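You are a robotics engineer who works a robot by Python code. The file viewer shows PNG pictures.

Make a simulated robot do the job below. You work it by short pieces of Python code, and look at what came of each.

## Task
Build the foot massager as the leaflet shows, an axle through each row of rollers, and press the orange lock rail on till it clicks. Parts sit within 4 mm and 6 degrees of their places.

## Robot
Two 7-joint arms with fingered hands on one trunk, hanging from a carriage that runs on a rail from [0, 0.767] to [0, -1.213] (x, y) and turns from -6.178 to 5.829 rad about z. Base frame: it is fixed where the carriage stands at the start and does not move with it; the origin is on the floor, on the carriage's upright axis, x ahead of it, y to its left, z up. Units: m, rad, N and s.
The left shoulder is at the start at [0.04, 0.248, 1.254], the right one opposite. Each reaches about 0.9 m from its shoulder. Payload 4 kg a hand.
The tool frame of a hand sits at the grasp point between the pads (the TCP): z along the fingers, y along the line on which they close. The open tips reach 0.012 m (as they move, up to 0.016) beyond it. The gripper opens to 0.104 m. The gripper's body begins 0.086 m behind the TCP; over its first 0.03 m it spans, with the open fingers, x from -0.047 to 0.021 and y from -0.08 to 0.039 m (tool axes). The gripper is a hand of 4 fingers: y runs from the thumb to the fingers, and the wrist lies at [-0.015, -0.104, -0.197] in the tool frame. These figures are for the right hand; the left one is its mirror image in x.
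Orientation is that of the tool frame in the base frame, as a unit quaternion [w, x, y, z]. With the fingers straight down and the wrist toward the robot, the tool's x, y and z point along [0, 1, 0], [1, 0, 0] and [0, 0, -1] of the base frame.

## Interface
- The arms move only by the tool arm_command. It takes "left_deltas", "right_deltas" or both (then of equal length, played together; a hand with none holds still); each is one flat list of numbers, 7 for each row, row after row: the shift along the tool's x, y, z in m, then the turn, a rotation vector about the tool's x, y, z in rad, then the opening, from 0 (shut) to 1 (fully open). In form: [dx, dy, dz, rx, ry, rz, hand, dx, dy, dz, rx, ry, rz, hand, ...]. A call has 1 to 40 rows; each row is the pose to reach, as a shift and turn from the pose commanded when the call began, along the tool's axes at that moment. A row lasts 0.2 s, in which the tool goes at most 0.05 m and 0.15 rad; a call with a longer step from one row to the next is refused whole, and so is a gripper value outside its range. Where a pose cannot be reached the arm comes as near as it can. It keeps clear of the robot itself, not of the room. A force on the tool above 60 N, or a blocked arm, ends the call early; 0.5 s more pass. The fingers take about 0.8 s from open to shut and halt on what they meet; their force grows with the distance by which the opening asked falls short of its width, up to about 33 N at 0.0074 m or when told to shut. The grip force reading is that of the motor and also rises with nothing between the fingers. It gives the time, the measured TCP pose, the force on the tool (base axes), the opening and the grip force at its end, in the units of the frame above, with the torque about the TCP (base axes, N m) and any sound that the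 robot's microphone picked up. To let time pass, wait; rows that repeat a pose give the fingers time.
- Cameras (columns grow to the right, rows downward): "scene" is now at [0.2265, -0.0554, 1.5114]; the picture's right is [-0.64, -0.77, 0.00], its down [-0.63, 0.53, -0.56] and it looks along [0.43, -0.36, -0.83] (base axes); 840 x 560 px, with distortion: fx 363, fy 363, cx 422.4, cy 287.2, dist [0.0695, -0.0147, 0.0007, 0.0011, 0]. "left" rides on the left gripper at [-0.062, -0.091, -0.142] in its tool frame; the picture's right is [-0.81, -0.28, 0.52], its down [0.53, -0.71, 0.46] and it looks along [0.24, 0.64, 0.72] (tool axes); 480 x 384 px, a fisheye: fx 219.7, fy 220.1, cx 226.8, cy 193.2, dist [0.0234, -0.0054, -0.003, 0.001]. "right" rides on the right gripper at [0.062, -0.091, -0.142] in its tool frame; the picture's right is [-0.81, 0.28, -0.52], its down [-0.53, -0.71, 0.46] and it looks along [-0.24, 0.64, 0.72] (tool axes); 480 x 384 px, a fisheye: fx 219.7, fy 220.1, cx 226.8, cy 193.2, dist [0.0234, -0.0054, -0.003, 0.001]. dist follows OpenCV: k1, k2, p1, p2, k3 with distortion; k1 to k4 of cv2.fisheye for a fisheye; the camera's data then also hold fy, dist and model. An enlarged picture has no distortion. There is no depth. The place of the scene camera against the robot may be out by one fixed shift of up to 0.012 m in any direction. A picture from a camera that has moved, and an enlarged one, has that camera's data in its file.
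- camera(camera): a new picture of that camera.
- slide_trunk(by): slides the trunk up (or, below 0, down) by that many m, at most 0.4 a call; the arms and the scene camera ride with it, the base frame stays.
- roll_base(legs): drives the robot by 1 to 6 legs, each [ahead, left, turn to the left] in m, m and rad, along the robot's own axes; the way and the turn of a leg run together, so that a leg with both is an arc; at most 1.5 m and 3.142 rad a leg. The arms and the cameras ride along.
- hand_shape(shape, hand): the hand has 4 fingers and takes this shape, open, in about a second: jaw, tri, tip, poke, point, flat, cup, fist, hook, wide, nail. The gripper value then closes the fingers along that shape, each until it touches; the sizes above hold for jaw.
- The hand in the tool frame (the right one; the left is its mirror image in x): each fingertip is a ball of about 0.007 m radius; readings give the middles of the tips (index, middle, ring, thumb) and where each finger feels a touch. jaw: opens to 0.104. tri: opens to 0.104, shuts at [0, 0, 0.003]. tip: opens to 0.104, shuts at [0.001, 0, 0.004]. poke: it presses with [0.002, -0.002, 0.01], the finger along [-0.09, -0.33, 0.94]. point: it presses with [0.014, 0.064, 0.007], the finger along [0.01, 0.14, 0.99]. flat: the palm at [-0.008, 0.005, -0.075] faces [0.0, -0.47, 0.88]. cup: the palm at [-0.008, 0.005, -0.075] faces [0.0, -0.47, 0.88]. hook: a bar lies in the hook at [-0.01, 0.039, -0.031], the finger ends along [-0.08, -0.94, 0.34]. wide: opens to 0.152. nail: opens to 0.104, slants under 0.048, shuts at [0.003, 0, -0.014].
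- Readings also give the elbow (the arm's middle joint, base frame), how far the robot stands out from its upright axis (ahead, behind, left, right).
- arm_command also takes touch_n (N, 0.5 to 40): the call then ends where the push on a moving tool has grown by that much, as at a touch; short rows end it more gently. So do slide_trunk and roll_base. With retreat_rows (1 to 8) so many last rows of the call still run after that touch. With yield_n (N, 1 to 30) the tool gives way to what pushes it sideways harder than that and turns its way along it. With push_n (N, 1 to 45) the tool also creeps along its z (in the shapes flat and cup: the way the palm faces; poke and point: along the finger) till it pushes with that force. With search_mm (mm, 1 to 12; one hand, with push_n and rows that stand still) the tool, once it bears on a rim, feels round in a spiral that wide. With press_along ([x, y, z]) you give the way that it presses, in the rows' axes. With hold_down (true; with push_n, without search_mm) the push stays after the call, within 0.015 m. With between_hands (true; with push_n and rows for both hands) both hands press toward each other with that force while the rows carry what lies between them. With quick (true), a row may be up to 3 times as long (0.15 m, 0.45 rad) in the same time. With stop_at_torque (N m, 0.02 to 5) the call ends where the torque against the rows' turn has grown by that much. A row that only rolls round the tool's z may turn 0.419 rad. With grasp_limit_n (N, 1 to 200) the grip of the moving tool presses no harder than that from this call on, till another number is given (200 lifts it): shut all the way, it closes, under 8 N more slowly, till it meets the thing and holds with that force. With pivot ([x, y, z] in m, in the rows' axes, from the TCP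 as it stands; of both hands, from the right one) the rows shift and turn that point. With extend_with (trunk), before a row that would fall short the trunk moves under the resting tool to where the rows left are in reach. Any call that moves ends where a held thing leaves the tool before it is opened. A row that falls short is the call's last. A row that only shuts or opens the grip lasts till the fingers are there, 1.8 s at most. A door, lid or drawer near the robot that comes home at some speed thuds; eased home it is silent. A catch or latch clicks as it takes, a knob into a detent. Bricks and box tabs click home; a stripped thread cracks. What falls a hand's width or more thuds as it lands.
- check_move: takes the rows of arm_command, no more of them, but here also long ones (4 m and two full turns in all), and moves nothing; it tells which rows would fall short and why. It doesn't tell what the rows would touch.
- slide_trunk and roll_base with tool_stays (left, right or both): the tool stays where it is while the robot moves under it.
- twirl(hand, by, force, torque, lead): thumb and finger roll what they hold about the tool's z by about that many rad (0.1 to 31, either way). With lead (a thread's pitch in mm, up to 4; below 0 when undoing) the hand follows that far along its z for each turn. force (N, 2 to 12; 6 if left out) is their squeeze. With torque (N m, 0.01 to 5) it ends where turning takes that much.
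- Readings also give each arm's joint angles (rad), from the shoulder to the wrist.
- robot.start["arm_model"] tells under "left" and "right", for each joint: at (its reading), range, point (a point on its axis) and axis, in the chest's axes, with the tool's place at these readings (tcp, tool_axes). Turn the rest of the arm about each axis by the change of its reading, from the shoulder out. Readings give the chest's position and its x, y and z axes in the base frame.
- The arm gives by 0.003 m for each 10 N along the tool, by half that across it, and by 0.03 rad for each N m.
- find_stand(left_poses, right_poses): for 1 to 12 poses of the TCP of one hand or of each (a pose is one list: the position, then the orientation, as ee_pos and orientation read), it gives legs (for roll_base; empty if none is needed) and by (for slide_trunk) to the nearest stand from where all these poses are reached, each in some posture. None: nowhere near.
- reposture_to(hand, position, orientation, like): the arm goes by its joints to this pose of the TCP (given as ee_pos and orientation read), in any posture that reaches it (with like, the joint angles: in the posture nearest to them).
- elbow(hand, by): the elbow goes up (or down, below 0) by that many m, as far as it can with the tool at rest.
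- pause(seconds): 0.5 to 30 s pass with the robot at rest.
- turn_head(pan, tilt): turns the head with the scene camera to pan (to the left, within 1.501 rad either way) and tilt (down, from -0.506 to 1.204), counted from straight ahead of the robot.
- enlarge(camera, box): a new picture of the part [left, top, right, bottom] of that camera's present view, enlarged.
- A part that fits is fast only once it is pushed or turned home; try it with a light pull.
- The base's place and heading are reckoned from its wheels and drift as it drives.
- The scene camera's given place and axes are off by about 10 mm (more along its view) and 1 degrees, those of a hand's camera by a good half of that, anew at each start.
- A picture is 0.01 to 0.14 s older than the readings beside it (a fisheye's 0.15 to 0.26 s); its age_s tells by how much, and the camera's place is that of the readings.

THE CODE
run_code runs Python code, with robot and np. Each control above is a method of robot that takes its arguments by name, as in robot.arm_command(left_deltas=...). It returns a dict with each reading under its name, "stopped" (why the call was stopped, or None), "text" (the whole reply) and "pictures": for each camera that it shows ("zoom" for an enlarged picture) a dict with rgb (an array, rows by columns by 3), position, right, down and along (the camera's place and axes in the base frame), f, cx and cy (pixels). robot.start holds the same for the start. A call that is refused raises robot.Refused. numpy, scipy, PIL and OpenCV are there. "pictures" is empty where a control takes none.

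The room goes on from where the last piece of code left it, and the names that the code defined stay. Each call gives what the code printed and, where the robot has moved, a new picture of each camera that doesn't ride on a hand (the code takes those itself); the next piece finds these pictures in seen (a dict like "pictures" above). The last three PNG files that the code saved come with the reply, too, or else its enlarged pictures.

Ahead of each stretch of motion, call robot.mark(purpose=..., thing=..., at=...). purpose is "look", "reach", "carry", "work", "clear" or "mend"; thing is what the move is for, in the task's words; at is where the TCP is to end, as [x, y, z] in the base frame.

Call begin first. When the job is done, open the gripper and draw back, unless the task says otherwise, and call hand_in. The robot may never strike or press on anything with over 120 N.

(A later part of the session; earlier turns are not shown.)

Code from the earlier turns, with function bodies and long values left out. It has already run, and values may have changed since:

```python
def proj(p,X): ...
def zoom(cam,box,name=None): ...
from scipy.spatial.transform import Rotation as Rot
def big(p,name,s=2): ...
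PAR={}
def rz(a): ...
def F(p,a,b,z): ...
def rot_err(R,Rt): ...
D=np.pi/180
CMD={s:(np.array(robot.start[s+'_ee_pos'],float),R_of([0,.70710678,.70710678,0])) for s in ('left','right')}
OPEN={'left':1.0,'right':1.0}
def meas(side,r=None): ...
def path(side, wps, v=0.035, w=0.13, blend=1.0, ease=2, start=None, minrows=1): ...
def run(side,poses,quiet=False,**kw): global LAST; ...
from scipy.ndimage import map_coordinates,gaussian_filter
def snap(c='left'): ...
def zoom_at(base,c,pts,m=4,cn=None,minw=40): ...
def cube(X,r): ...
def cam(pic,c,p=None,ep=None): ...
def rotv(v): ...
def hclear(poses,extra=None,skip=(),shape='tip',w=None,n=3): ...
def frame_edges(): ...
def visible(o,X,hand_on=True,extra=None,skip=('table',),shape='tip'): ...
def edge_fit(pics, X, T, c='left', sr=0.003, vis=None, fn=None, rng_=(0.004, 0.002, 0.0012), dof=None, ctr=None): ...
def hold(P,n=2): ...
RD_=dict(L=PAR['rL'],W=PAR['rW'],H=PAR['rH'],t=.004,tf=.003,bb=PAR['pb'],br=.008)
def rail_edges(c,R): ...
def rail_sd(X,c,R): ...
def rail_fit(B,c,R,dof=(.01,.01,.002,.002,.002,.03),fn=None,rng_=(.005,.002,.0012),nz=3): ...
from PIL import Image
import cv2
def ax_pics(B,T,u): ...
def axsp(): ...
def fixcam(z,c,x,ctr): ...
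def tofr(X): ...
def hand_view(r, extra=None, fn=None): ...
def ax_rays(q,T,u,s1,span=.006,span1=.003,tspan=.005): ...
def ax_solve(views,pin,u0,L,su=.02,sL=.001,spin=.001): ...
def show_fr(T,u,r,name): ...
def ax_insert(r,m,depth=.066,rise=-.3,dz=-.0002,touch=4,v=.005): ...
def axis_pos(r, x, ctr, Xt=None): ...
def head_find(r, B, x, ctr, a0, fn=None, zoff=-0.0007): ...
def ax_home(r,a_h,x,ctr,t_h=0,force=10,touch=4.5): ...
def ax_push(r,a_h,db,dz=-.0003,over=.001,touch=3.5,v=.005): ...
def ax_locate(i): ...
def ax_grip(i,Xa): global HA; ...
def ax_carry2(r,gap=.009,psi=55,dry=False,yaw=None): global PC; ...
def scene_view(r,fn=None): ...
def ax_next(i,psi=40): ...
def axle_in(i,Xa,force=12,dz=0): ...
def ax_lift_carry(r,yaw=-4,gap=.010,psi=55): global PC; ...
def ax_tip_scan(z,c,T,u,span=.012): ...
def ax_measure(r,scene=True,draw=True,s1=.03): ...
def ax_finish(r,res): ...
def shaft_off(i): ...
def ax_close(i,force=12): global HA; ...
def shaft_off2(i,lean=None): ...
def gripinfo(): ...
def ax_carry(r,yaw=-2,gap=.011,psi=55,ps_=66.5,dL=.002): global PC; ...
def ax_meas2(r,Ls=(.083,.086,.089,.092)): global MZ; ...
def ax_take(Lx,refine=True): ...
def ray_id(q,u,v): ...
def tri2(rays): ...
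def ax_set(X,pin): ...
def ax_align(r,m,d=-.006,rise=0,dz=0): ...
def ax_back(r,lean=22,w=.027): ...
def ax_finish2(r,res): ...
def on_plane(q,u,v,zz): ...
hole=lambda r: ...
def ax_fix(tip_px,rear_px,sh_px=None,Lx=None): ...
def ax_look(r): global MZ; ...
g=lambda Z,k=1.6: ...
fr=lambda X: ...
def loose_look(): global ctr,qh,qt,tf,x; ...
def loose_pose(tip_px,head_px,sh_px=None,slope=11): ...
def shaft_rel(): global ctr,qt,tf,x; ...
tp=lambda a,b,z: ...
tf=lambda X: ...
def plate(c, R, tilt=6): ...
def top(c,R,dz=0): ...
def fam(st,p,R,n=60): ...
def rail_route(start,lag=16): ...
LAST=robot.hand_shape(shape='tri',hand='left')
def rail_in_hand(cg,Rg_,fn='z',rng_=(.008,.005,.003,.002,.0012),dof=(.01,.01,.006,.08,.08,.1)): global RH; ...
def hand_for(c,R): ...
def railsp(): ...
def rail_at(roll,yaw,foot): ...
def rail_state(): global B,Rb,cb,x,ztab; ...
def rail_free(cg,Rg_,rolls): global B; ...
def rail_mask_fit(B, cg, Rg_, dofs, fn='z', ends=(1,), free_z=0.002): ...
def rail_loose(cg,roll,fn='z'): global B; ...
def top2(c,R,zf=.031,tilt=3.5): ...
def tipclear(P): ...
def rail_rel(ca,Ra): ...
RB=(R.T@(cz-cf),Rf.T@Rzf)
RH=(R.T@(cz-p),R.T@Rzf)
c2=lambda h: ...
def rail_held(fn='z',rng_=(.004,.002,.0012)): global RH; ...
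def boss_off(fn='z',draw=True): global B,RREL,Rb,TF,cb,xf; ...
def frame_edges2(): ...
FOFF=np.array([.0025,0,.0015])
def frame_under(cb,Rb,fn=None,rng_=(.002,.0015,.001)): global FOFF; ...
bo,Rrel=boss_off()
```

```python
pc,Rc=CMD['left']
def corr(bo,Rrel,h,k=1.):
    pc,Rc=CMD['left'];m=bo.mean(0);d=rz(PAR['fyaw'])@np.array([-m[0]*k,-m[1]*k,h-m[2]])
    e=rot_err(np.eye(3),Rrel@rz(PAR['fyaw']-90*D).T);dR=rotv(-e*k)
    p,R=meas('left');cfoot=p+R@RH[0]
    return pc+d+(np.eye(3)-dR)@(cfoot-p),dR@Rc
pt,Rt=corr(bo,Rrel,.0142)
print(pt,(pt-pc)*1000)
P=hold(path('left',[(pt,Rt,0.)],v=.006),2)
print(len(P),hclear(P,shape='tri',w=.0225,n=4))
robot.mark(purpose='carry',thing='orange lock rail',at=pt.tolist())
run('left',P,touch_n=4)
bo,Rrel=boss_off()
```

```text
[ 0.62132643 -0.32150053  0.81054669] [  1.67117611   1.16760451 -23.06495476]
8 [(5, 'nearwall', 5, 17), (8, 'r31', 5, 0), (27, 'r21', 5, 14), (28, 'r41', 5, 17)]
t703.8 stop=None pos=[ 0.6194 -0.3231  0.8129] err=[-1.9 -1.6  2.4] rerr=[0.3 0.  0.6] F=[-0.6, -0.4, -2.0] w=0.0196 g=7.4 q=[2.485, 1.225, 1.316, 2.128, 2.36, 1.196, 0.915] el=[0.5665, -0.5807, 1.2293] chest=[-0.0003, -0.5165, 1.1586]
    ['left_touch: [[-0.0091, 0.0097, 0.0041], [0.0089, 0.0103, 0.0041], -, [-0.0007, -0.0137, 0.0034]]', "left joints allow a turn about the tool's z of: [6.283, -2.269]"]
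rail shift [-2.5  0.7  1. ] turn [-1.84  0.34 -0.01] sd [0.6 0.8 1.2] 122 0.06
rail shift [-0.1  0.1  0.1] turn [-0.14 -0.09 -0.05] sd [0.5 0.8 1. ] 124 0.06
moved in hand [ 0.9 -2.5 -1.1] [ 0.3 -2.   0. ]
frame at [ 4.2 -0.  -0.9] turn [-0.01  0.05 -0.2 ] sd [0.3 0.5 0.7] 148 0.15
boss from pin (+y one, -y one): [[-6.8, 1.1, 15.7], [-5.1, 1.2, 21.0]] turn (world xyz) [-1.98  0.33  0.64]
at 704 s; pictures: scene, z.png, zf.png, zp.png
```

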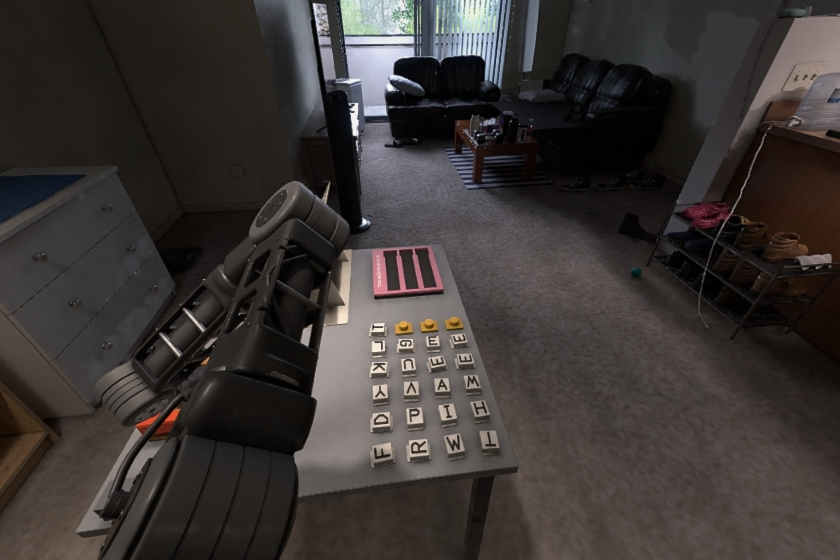

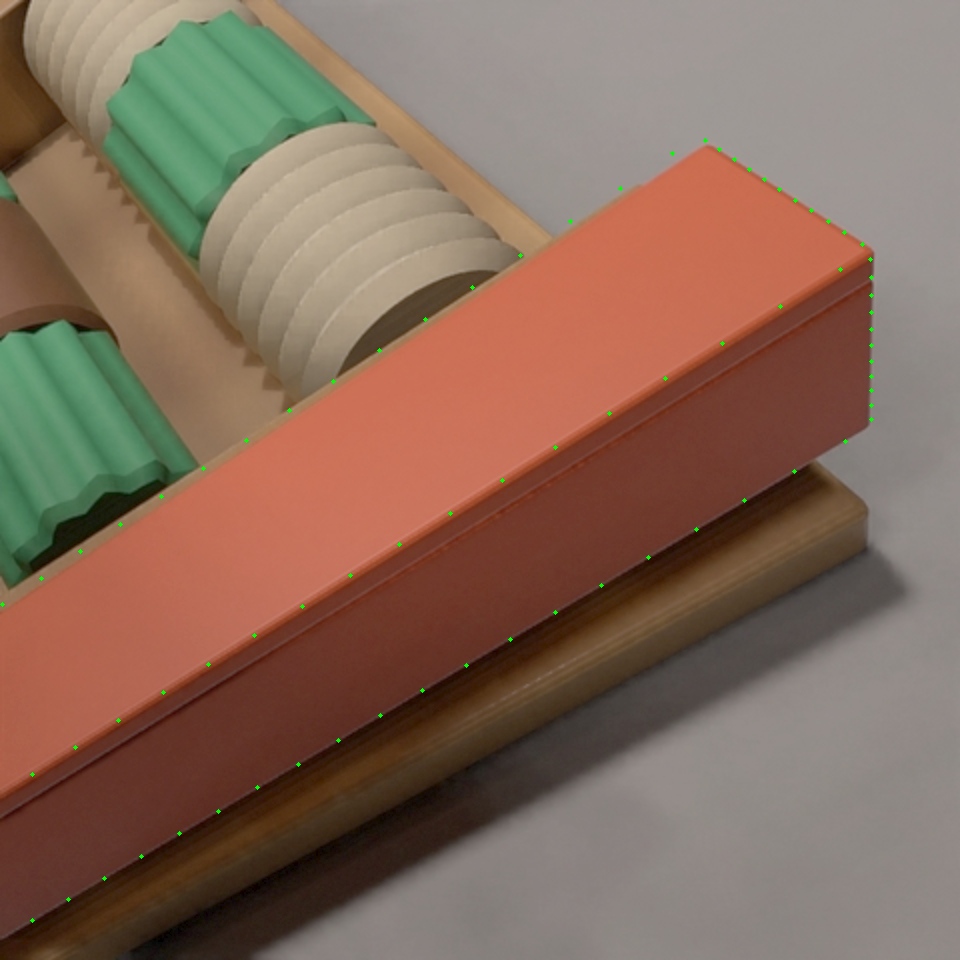

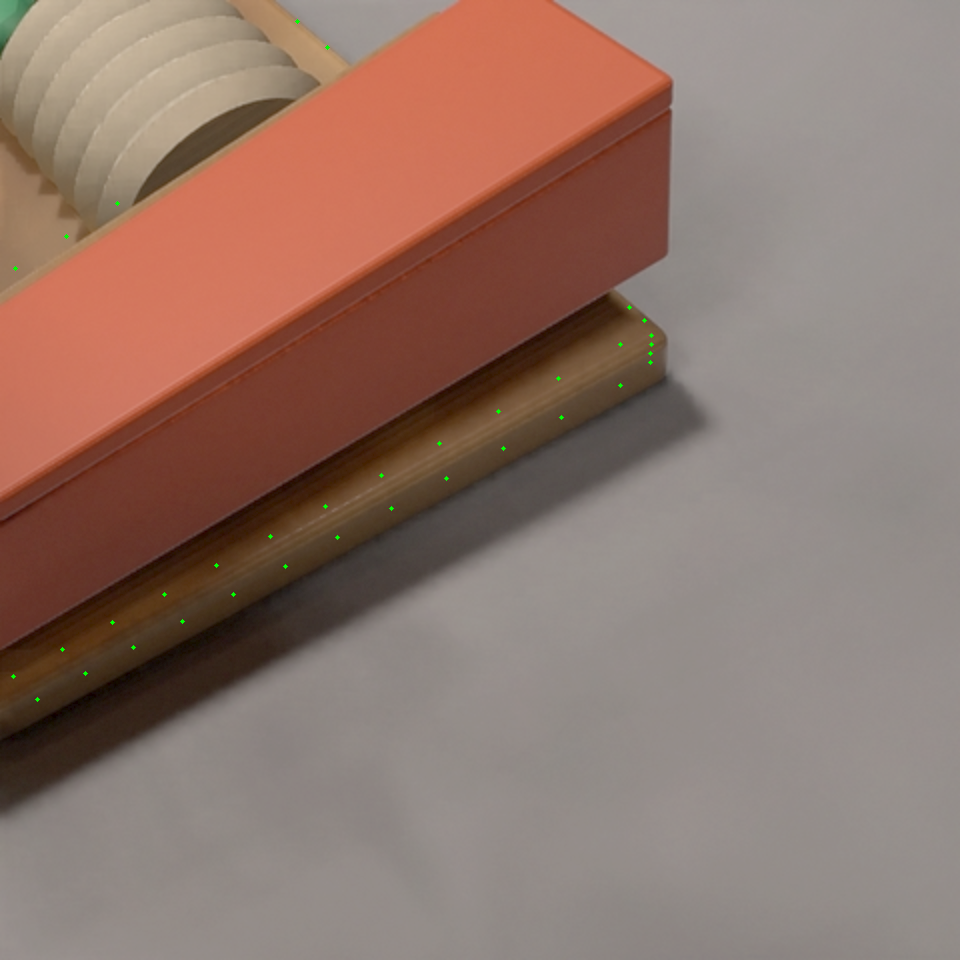

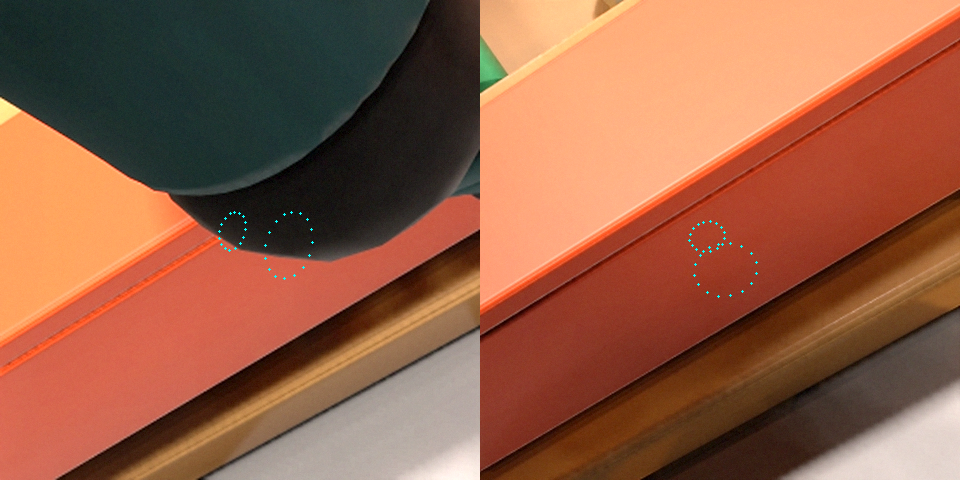

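```python
RH0=(RH[0]-np.array([.9,-2.5,-1.1])/1000, rotv(-np.array([.3,-2.,0])*D)@RH[1]);RH=RH0
cb,Rb,B=rail_held(fn='z',rng_=(.001,.0008,.0006)) if False else (None,None,snap())
p,R=meas('left');cg=p+R@(RH[0]-RB[0]);Rg_=R@RH[1]@RB[1].T
cc,RR=rail_fit(B,cg,Rg_,fn='z',rng_=(.0008,.0006,.0005),dof=(.01,.01,.006,.08,.08,.1))
big(B,'l')
```

```text
rail shift [-2.4  0.6  1.3] turn [-1.31  0.38  0.13] sd [0.6 0.9 1.3] 119 0.03
at 704 s; pictures: z.png, l.png
```

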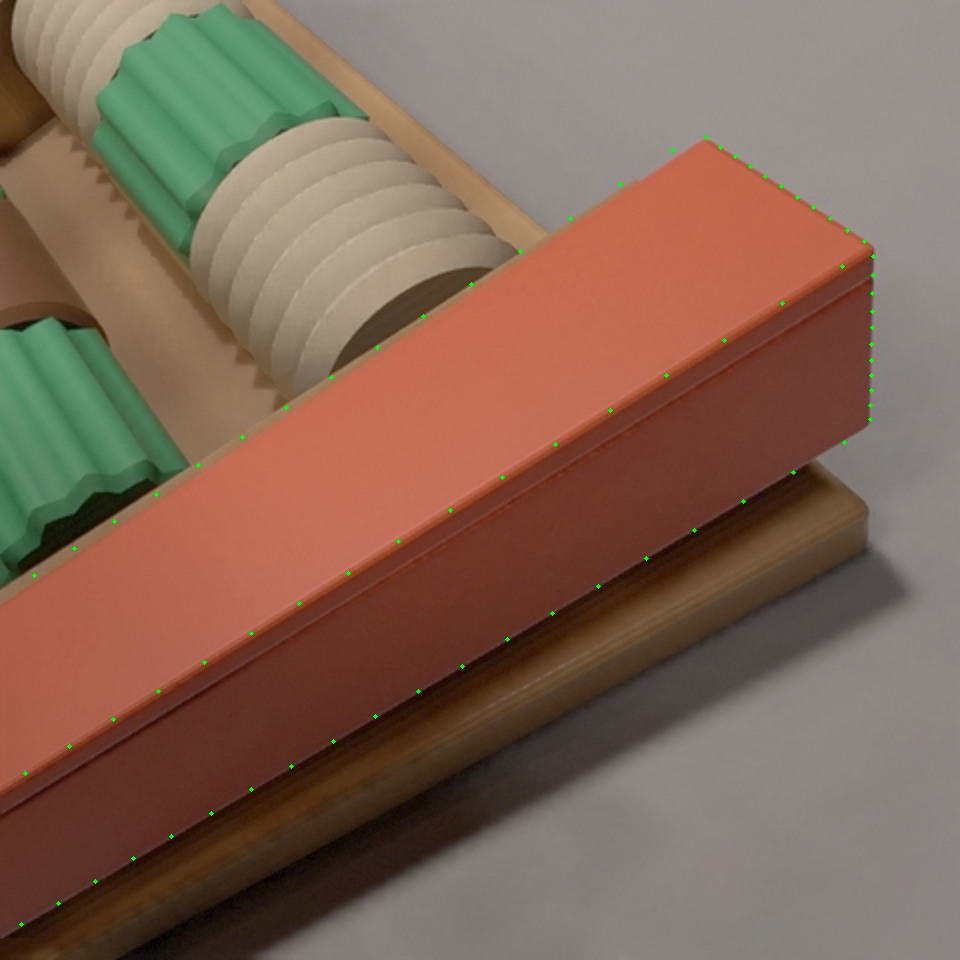

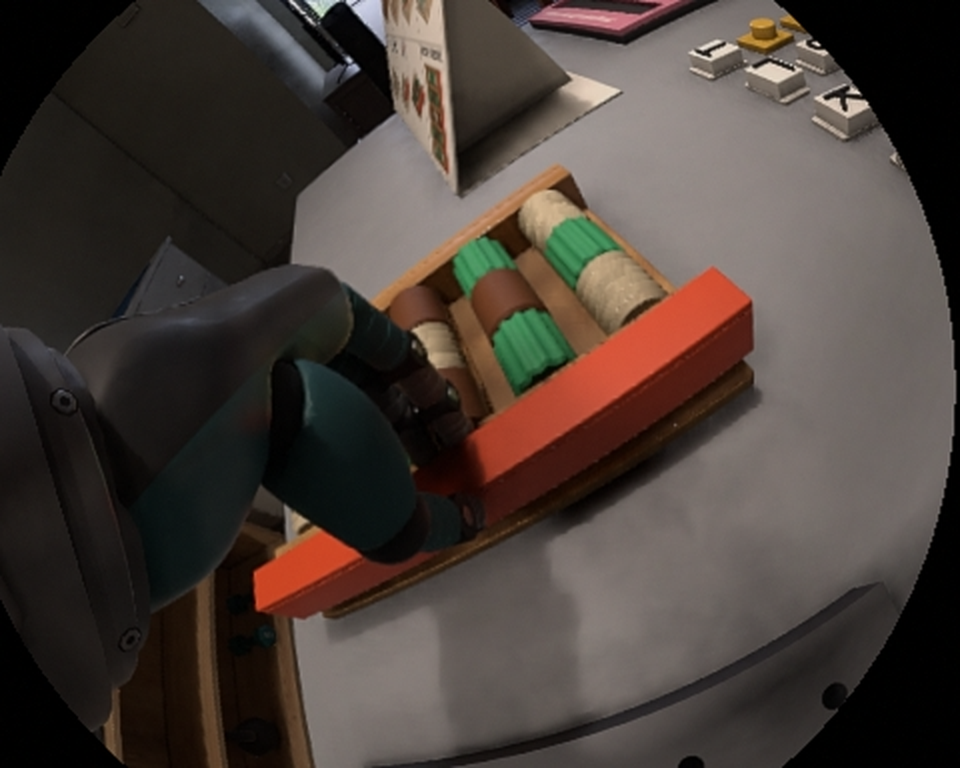

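```python
def hue_pic(Z):
    im=gaussian_filter(Z['rgb'].astype(float),(1,1,0));r,g_,b=im[...,0],im[...,1],im[...,2]
    s=np.clip(((r-g_)/(r-np.minimum(b,g_)+4)-.55)/.3,0,1)*np.clip(((r-g_)/(r+4)-.2)/.2,0,1)
    Z2=dict(Z);Z2['rgb']=np.repeat((20+200*s)[...,None],3,2).astype(np.uint8);return Z2
def rail_pics(B,c,R):
    L=RD_['L'];pics=[];o=cam(B,'left')['position']
    for a0,a1 in ((L,.045),(.045,0),(-.05,-L)):
        pts=np.array([c+R@[a,b,z] for a in (a0,a1) for b in(-.015,.015) for z in(-.003,.036)])
        pics.append(zoom_at(B,'left',pts,m=3))
    return pics
pics=rail_pics(B,cg,Rg_)
X,T=rail_edges(cg,Rg_)
ims=[]
for Z in pics:
    for im in (g(Z,1.3).copy(),hue_pic(Z)['rgb'].copy()):
        for a,b in proj(cam(Z,'left'),X): 
            if abs(a)<2000 and abs(b)<2000: cv2.circle(im,(int(round(a)),int(round(b))),1,(0,255,255),-1)
        ims.append(cv2.resize(im,(480,480)))
Image.fromarray(np.vstack([np.hstack(ims[0::2]),np.hstack(ims[1::2])])).save('z.png');print([z['rgb'].shape for z in pics])
```

```text
[(480, 480, 3), (480, 480, 3), (480, 480, 3)]
at 704 s; pictures: z.png
```

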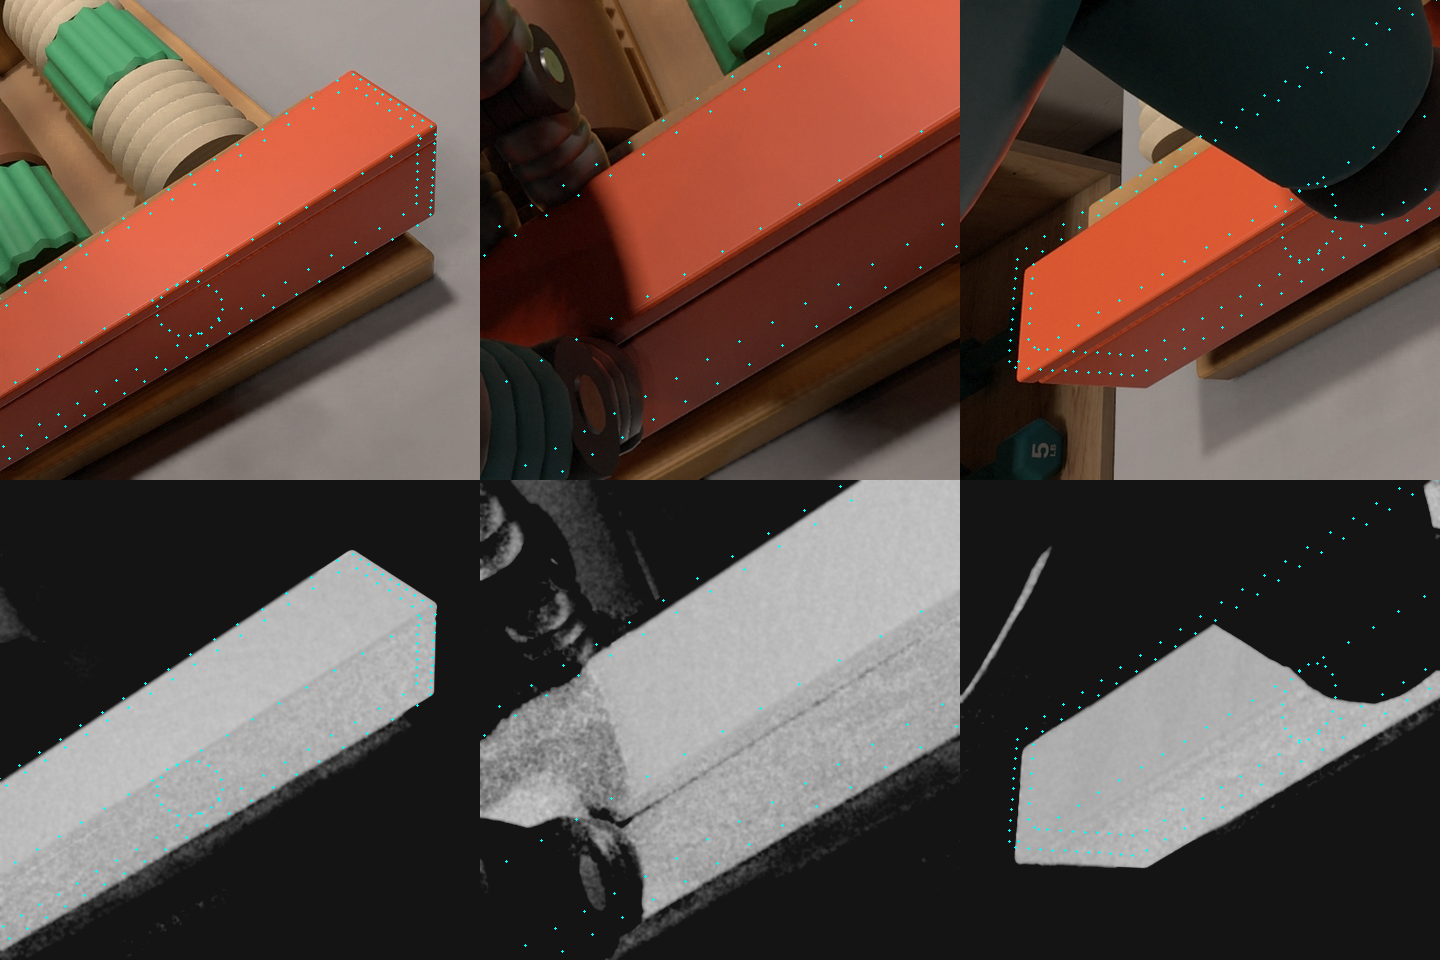

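```python
def rail_sil(c,R):
    L,W,H,t,tf=[RD_[k] for k in('L','W','H','t','tf')];E=[]
    def line(a,b,step=.005):
        a=np.array(a);b=np.array(b);l=np.linalg.norm(b-a);n=max(2,int(l/step))
        for s in (np.arange(n)+.5)/n:E.append((*(a+(b-a)*s),*((b-a)/l)))
    for b,z in ((W,H),(-W,0)): line((-L,b,z),(L,b,z))
    for s in(-1,1): line((s*L,-W,H),(s*L,W,H),.002);line((s*L,-W,0),(s*L,-W,H),.002)
    E=np.array(E);return c+E[:,:3]@R.T,E[:,3:]@R.T
def rail_fit2(B,c,R,fn='z',rng_=(.004,.002,.001),dof=(.01,.01,.01,.1,.1,.1),shape='tri',hand=True):
    pics=rail_pics(B,c,R);hp=[hue_pic(Z) for Z in pics];o=cam(B,'left')['position']
    for k in range(2):
        X,T=rail_sil(c,R);vis=visible(o,X,skip=('table','rail'),shape=shape)
        x,sd,n,med,ctr=edge_fit(hp,X,T,vis=vis,dof=dof,ctr=c,rng_=rng_ if k==0 else rng_[1:]);c=c+x[:3];R=rotv(x[3:])@R
        print('rail shift',(x[:3]*1000).round(1),'turn',(x[3:]/D).round(2),'sd',(sd[:3]*1000).round(1),(sd[3:]/D).round(1),n,round(med*1000,2))
    if fn:
        X,T=rail_sil(c,R);X=np.r_[X[vis],[c+R@[a,-RD_['W'],RD_['H']] for a in np.linspace(-RD_['L'],RD_['L'],40)]];ims=[]
        for Z in (pics[2],pics[0]):
            im=cv2.resize(g(Z,1.3),None,fx=1.5,fy=1.5)
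            for a,b in (proj(cam(Z,'left'),X)+.5)*1.5-.5:
                if abs(a)<2000 and abs(b)<2000: cv2.circle(im,(int(round(a)),int(round(b))),1,(0,255,255),-1)
            ims.append(im)
        Image.fromarray(np.hstack(ims)).save(fn+'.png')
    return c,R
cc,RR=rail_fit2(B,cg,Rg_)
FOFF=np.array([.0025,.0003,.0012])
```

```text
rail shift [-1.9 -0.7 -0.9] turn [-0.96  1.56  0.49] sd [0.5 1.3 1.4] [0.9 2.1 0.4] 102 0.09
rail shift [-0.  -0.1  0. ] turn [0.07 0.17 0.04] sd [0.5 1.2 1.2] [0.9 2.1 0.5] 105 0.1
at 704 s; pictures: z.png
```

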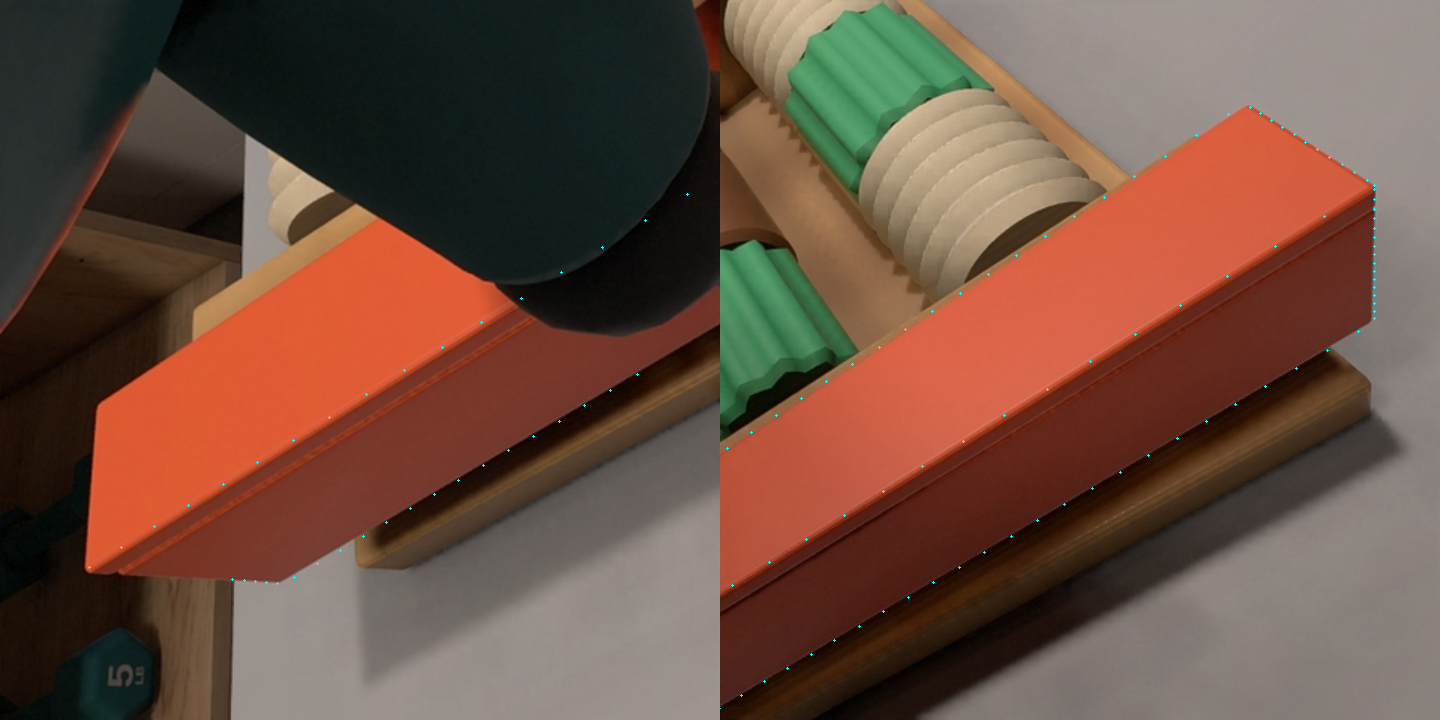

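```python
def rail_fit2(B,c,R,fn='z',rng_=(.004,.002,.001),dof=(.01,.01,.01,.1,.1,.1),visf=None):
    pics=rail_pics(B,c,R);hp=[hue_pic(Z) for Z in pics]
    for k in range(2):
        X,T=rail_sil(c,R);l=(X-c)@R;vis=visf(l) if visf else (l[:,0]>.025)|((l[:,0]<-.065)&(l[:,2]>.02))|((l[:,0]<-.06)&(l[:,2]<.02))
        x,sd,n,med,ctr=edge_fit(hp,X,T,vis=vis,dof=dof,ctr=c,rng_=rng_ if k==0 else rng_[1:]);c=c+x[:3];R=rotv(x[3:])@R
        print('rail shift',(x[:3]*1000).round(1),'turn',(x[3:]/D).round(2),'sd',(sd[:3]*1000).round(1),(sd[3:]/D).round(1),n,round(med*1000,2))
    if fn:
        X,T=rail_sil(c,R);X=np.r_[X[vis],[c+R@[a,-RD_['W'],RD_['H']] for a in np.linspace(-RD_['L'],RD_['L'],40)]];ims=[]
        for Z in (pics[2],pics[0]):
            im=cv2.resize(g(Z,1.3),None,fx=1.5,fy=1.5)
            for a,b in (proj(cam(Z,'left'),X)+.5)*1.5-.5:
                if abs(a)<2000 and abs(b)<2000: cv2.circle(im,(int(round(a)),int(round(b))),1,(0,255,255),-1)
            ims.append(im)
        Image.fromarray(np.hstack(ims)).save(fn+'.png')
    return c,R
cc,RR=rail_fit2(B,cc,RR)
def fcorn(B,off=None,fn='zf',k=2.2):
    off=FOFF if off is None else off;ims=[];out=[]
    p=PAR;Le,Lh,Hb=p['Le'],p['Lh'],p['Hb']
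    X,T=frame_edges2()
    for ctr_,h in (((-.095,Lh,.006),.018),((-.095,-Lh,.006),.018),((-.066,Lh,.04),.018),((.07,-Lh,.04),.03)):
        Z=zoom_at(B,'left',cube(F(PAR,*ctr_)+off,h),m=0,minw=24);im=g(Z,k).copy();out.append(Z)
        for a,b in proj(cam(Z,'left'),X+off):
            if abs(a)<2000 and abs(b)<2000: cv2.circle(im,(int(round(a)),int(round(b))),1,(0,255,255),-1)
        ims.append(cv2.resize(im,(480,480)))
    Image.fromarray(np.vstack([np.hstack(ims[:2]),np.hstack(ims[2:])])).save(fn+'.png');return out
ZS=fcorn(B)
```

```text
rail shift [-0.4  0.7  1. ] turn [-0.04 -0.89 -0.09] sd [0.4 0.8 0.7] [0.6 0.9 0.3] 134 0.11
rail shift [-0.   0.1  0.1] turn [-0.05 -0.11 -0.03] sd [0.3 0.8 0.7] [0.6 0.9 0.3] 134 0.1
at 704 s; pictures: z.png, zf.png
```

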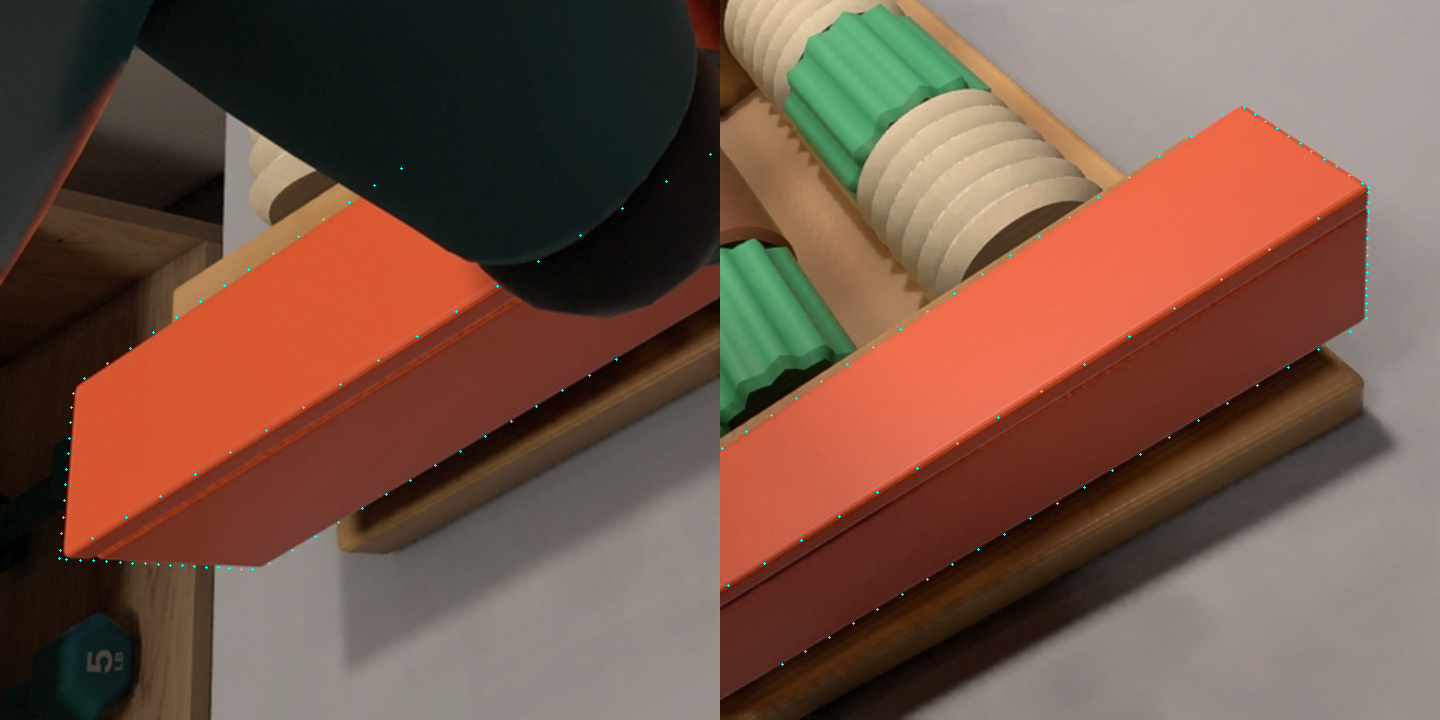

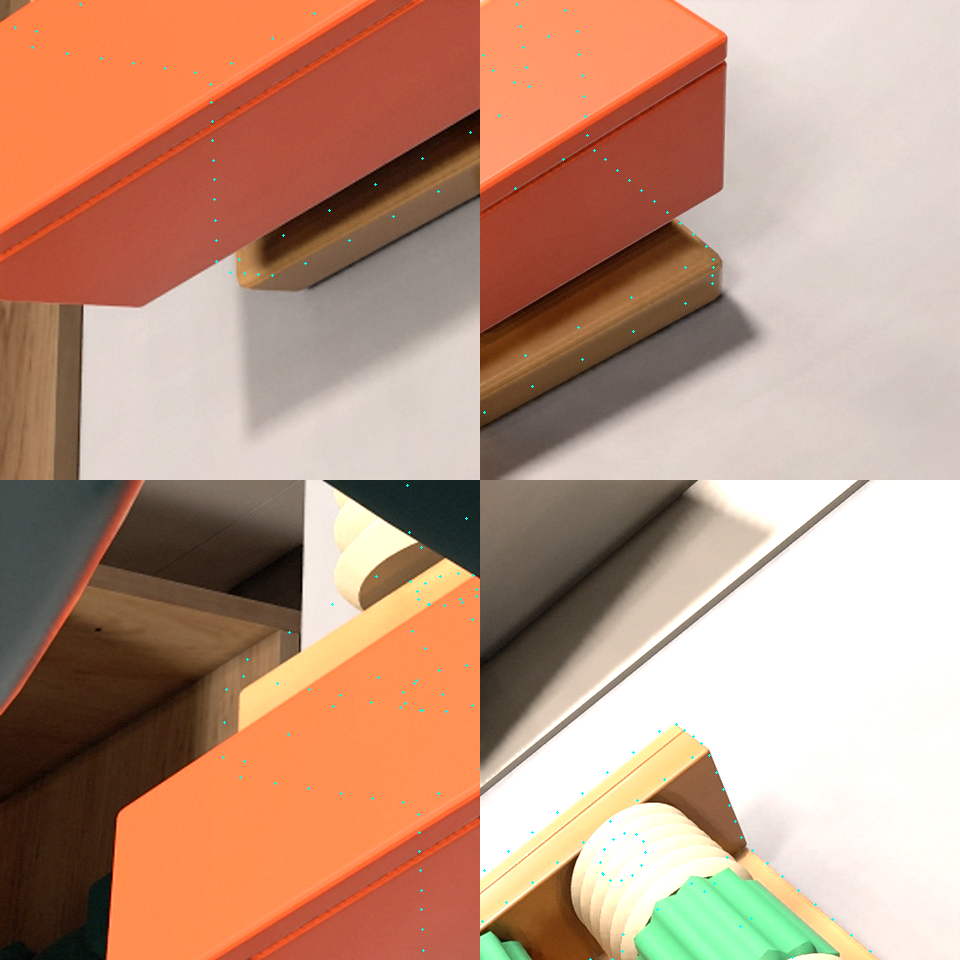

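```python
from scipy.optimize import least_squares
p_=PAR;Le,Lh,Hb,G_,Tf,Hw=[p_[k] for k in('Le','Lh','Hb','G','Tf','Hw')]
obs=[(0,(-Le,Lh,Hb),(236,289)),(0,(-Le,Lh,0),(304,290)),(1,(-Le,-Lh,Hb),(244,259)),(1,(-Le,-Lh,0),(242,296)),(2,(-G_,Lh,Hw),(240,211)),(3,(G_+Tf,-Lh,Hw),(200,245)),(3,(G_,-Lh,Hw),(230,269)),(3,(G_,-Lh,Hb),(267,369))]
ctr=F(PAR,-.0868,0,.02)
def res(x):
    o=[]
    for i,q,uv in obs:
        Z=ZS[i];s=Z['rgb'].shape[1]/480;X=rotv(x[3:])@(F(PAR,*q)-ctr)+ctr+x[:3];cq=cam(Z,'left');o+=list((proj(cq,X[None])[0]-np.array(uv)*s)/Z['f']*np.linalg.norm(X-cq['position'])*1000)
    return np.array(o)
sol=least_squares(res,np.zeros(6));x0=sol.x;print((x0[:3]*1000).round(1),(x0[3:]/D).round(2),res(x0).round(1),[z['rgb'].shape for z in ZS])
def frame_fit2(B,x0,cb,Rb,fn='zf',rng_=(.0015,.001,.0007)):
    ctr=F(PAR,-.0868,0,.02);X0,T0=frame_edges2();o=np.array(cam(B,'left')['position']);x=x0.copy()
    pics=[zoom_at(B,'left',cube(F(PAR,*c_)+x0[:3],h),m=0,minw=24) for c_,h in (((-.095,.115,.006),.02),((-.095,-.115,.006),.02),((-.066,.12,.04),.018),((.06,-.11,.03),.035),((-.095,-.05,.006),.025),((-.02,-.12,.02),.03),((.07,-.04,.04),.035))]
    for k in range(2):
        Rr=rotv(x[3:]);X=(X0-ctr)@Rr.T+ctr+x[:3];T=T0@Rr.T;l=np.array([tofr(a) for a in X0])
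        vis=visible(o,X0,shape='tri',skip=('table',))|((l[:,1]>.115)&(np.abs(l[:,0]+G_)<.001)&(l[:,2]>.04))|((l[:,1]>.09)&(l[:,0]<-.09));d=o-X;d/=np.linalg.norm(d,axis=1)[:,None]
        vis&=rail_sd(X[:,None]+d[:,None]*np.arange(.0,.12,.001)[None,:,None],cb,Rb).min(1)>.0012
        dx,sd,n,med,c_=edge_fit(pics,X,T,vis=vis,ctr=ctr+x[:3],rng_=rng_,dof=[.005,.005,.005,.03,.03,.03])
        x=np.r_[x[:3]+dx[:3],Rot.from_matrix(rotv(dx[3:])@Rr).as_rotvec()]
        print('frame at',(x[:3]*1000).round(1),'turn',(x[3:]/D).round(2),'sd',(sd[:3]*1000).round(1),(sd[3:]/D).round(1),n,round(med*1000,2))
    if fn:
        X=(X0-ctr)@rotv(x[3:]).T+ctr+x[:3];ims=[]
        for Z in pics[:4]:
            im=g(Z,1.8).copy()
            for a,b in proj(cam(Z,'left'),X[vis]):
                if abs(a)<2000 and abs(b)<2000: cv2.circle(im,(int(round(a)),int(round(b))),1,(0,255,255),-1)
            ims.append(cv2.resize(im,(480,480)))
        Image.fromarray(np.vstack([np.hstack(ims[:2]),np.hstack(ims[2:])])).save(fn+'.png')
    return x
def relrail(x,c,R):
    ctr=F(PAR,-.0868,0,.02);Ri=rotv(x[3:]).T;TF=lambda X:Ri@(X-ctr-x[:3])+ctr
    out=[(tofr(TF(c+R@[s_*RD_['bb'],0,0]))-[-.0868,-s_*.0781,PAR['Hb']])*1000 for s_ in (-1,1)]
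    print('boss from pin (+y one, -y one):',[o.round(1).tolist() for o in out],'turn (world xyz)',(rot_err(np.eye(3),Ri@R@rz(PAR['fyaw']-90*D).T)/D).round(2));return np.array(out)/1000,Ri@R
relrail(x0,cc,RR)
x1=frame_fit2(B,x0,cc,RR);relrail(x1,cc,RR)
print(B['position'],meas('left')[0]+meas('left')[1]@[-.062,-.091,-.142], B.get('age_s'))
```

```text
[ 1.1 -1.7 -1.5] [ 0.73 -0.99  0.58] [ 0.1 -0.1 -0.1  0.   0.3  0.1 -0.1 -0.  -0.  -0.1 -1.  -0.2  0.6  0.6
  0.2 -0.3] [(480, 480, 3), (480, 480, 3), (480, 480, 3), (480, 480, 3)]
boss from pin (+y one, -y one): [[-2.8, 1.2, 15.8], [-1.2, 1.3, 18.7]] turn (world xyz) [-1.13  2.08  0.56]
frame at [ 0.9 -0.6 -1. ] turn [-0.08 -0.51  0.3 ] sd [0.3 0.6 0.8] [0.3 0.3 0.2] 155 0.04
frame at [ 0.9 -0.4 -0.7] turn [-0.22 -0.39  0.22] sd [0.3 0.6 0.8] [0.3 0.3 0.2] 155 0.04
boss from pin (+y one, -y one): [[-3.1, -0.3, 16.3], [-0.6, -0.2, 16.7]] turn (world xyz) [-0.19  1.47  0.92]
[ 0.5271 -0.3914  0.9503] [ 0.52745601 -0.39086408  0.95162034] 0.244
at 704 s; pictures: zf.png
```

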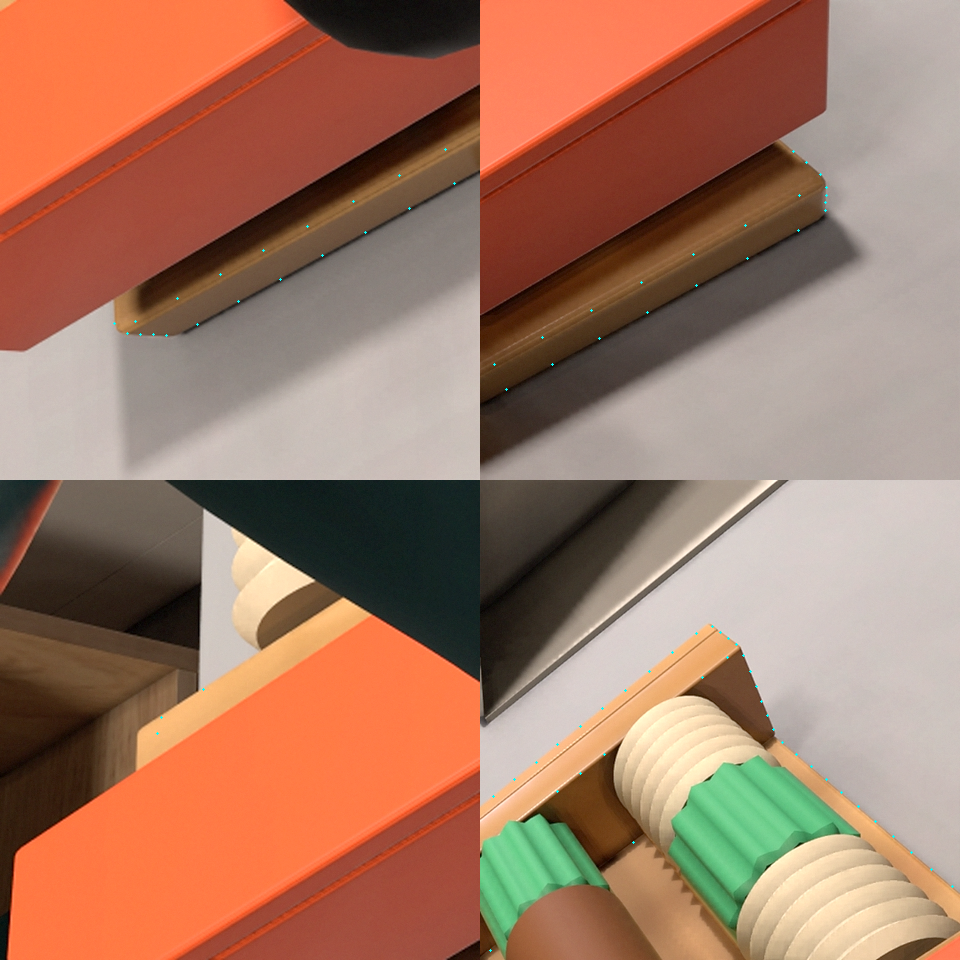

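```python
def campose(B):
    q=cam(B,'left');return np.array(q['position']),np.stack([q['right'],q['down'],q['along']],1)
o_,Rc_=campose(B);RCAM=(Rc_.T@(cc-o_),Rc_.T@RR);XF=x1.copy()
def rel2(rng=(.003,.0015,.001,.0007)):
    global B,cc,RR,RCAM,XF
    B=snap();o_,Rc_=campose(B);c=o_+Rc_@RCAM[0];R=Rc_@RCAM[1]
    cc,RR=rail_fit2(B,c,R);RCAM=(Rc_.T@(cc-o_),Rc_.T@RR)
    # start the frame from the same camera error as the rail shows
    best=None
    XF=frame_fit2(B,XF,cc,RR,rng_=rng);return relrail(XF,cc,RR)
bo=np.array([[-3.1,-.3,16.3],[-.6,-.2,16.7]])/1000
pc,Rc=CMD['left'];pt=pc+rz(PAR['fyaw'])@np.array([.0018,.0002,-.0037]);Rt=rz(-.8*D)@Rc
robot.mark(purpose='carry',thing='orange lock rail',at=pt.tolist())
P=hold(path('left',[(pt,Rt,0.)],v=.002,blend=.5),2);print(len(P))
run('left',P,touch_n=3)
bo,Rrel=rel2()
```

```text
5
t705.0 stop=None pos=[ 0.6216 -0.3227  0.8084] err=[-1.5 -1.4  1.6] rerr=[ 0.2 -0.   0.4] F=[0.6, 0.4, 0.5] w=0.0187 g=8.5 q=[2.487, 1.237, 1.318, 2.114, 2.36, 1.199, 0.904] el=[0.5674, -0.5827, 1.2275] chest=[-0.0003, -0.5166, 1.1586]
    ['left_touch: [[-0.0094, 0.0101, 0.0037], [0.0091, 0.0107, 0.0035], -, [-0.0002, -0.0134, 0.0032]]', "left joints allow a turn about the tool's z of: [6.283, -2.269]"]
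rail shift [-0.3  1.  -0.3] turn [ 1.16  0.73 -0.67] sd [0.3 0.8 0.6] [0.6 0.9 0.3] 134 0.11
rail shift [-0.  0.  0.] turn [-0.03 -0.03 -0.02] sd [0.3 0.8 0.7] [0.6 0.9 0.3] 134 0.11
frame at [ 2.9 -0.6  0.2] turn [-0.26  0.83  0.09] sd [0.3 0.6 0.6] [0.3 0.2 0.2] 154 0.1
frame at [ 3.1 -1.   0.1] turn [-0.14  0.82  0.22] sd [0.3 0.6 0.6] [0.3 0.2 0.2] 152 0.08
boss from pin (+y one, -y one): [[0.2, 1.7, 13.3], [-1.5, 1.8, 10.9]] turn (world xyz) [ 0.89  0.94 -0.64]
at 705 s; pictures: scene, z.png, zf.png
```

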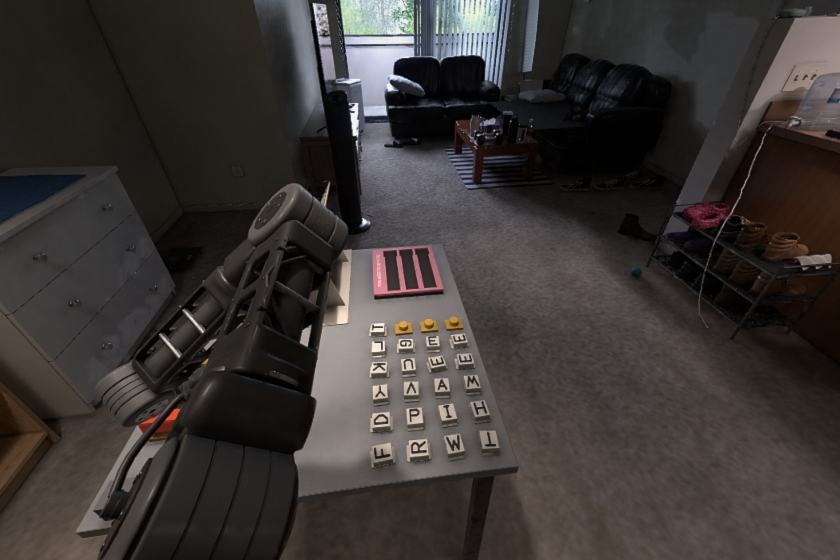

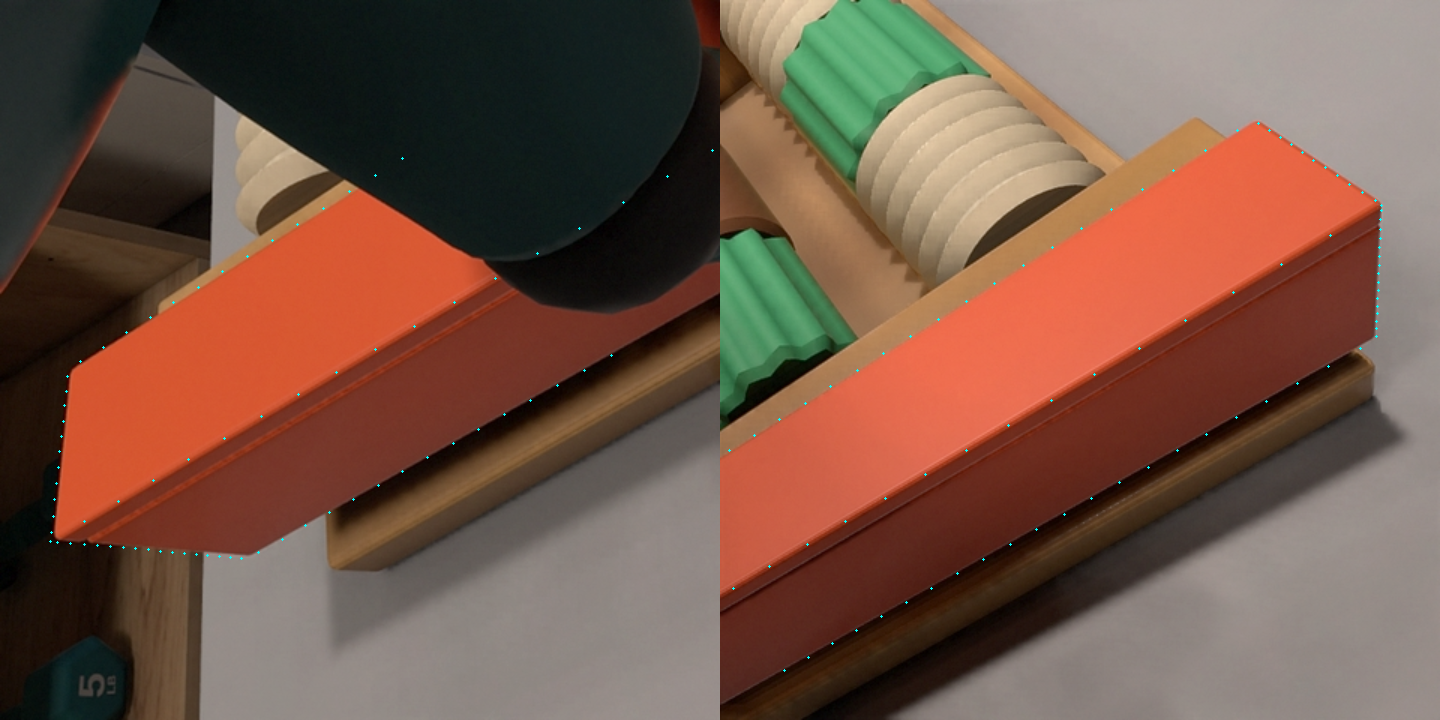

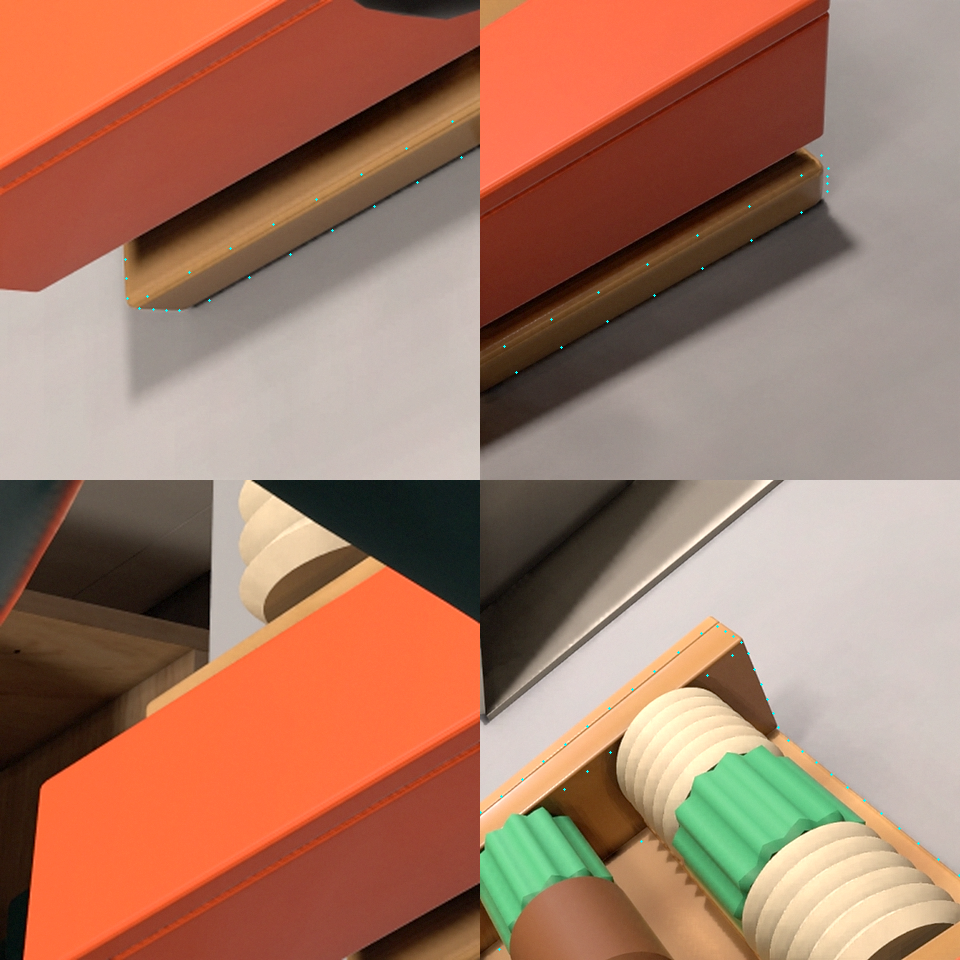

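```python
old=np.array(Image.open('l.png'));big(B,'l2');new=np.array(Image.open('l2.png'))
a=old.astype(float).mean(2);b=new.astype(float).mean(2)
im=np.stack([a,b,b],2);im=np.clip(255*(im/255*1.6)**.7,0,255).astype(np.uint8)[150:660,220:800]
Image.fromarray(cv2.resize(im,None,fx=2,fy=2,interpolation=cv2.INTER_CUBIC)).save('z.png')
B2=snap();print(np.abs(B2['rgb'].astype(float)-B['rgb']).mean(),B2['position'],B['position'])
print(LAST['left_fingertips'])
```

```text
1.0039641203703704 [ 0.5299 -0.3897  0.947 ] [ 0.5299 -0.3897  0.947 ]
[[-0.0087, 0.0151, 0.0042], [0.0085, 0.0154, 0.0039], [0.0251, -0.0039, -0.064], [-0.0001, -0.0191, 0.0027]]
at 705 s; pictures: l2.png, z.png
```

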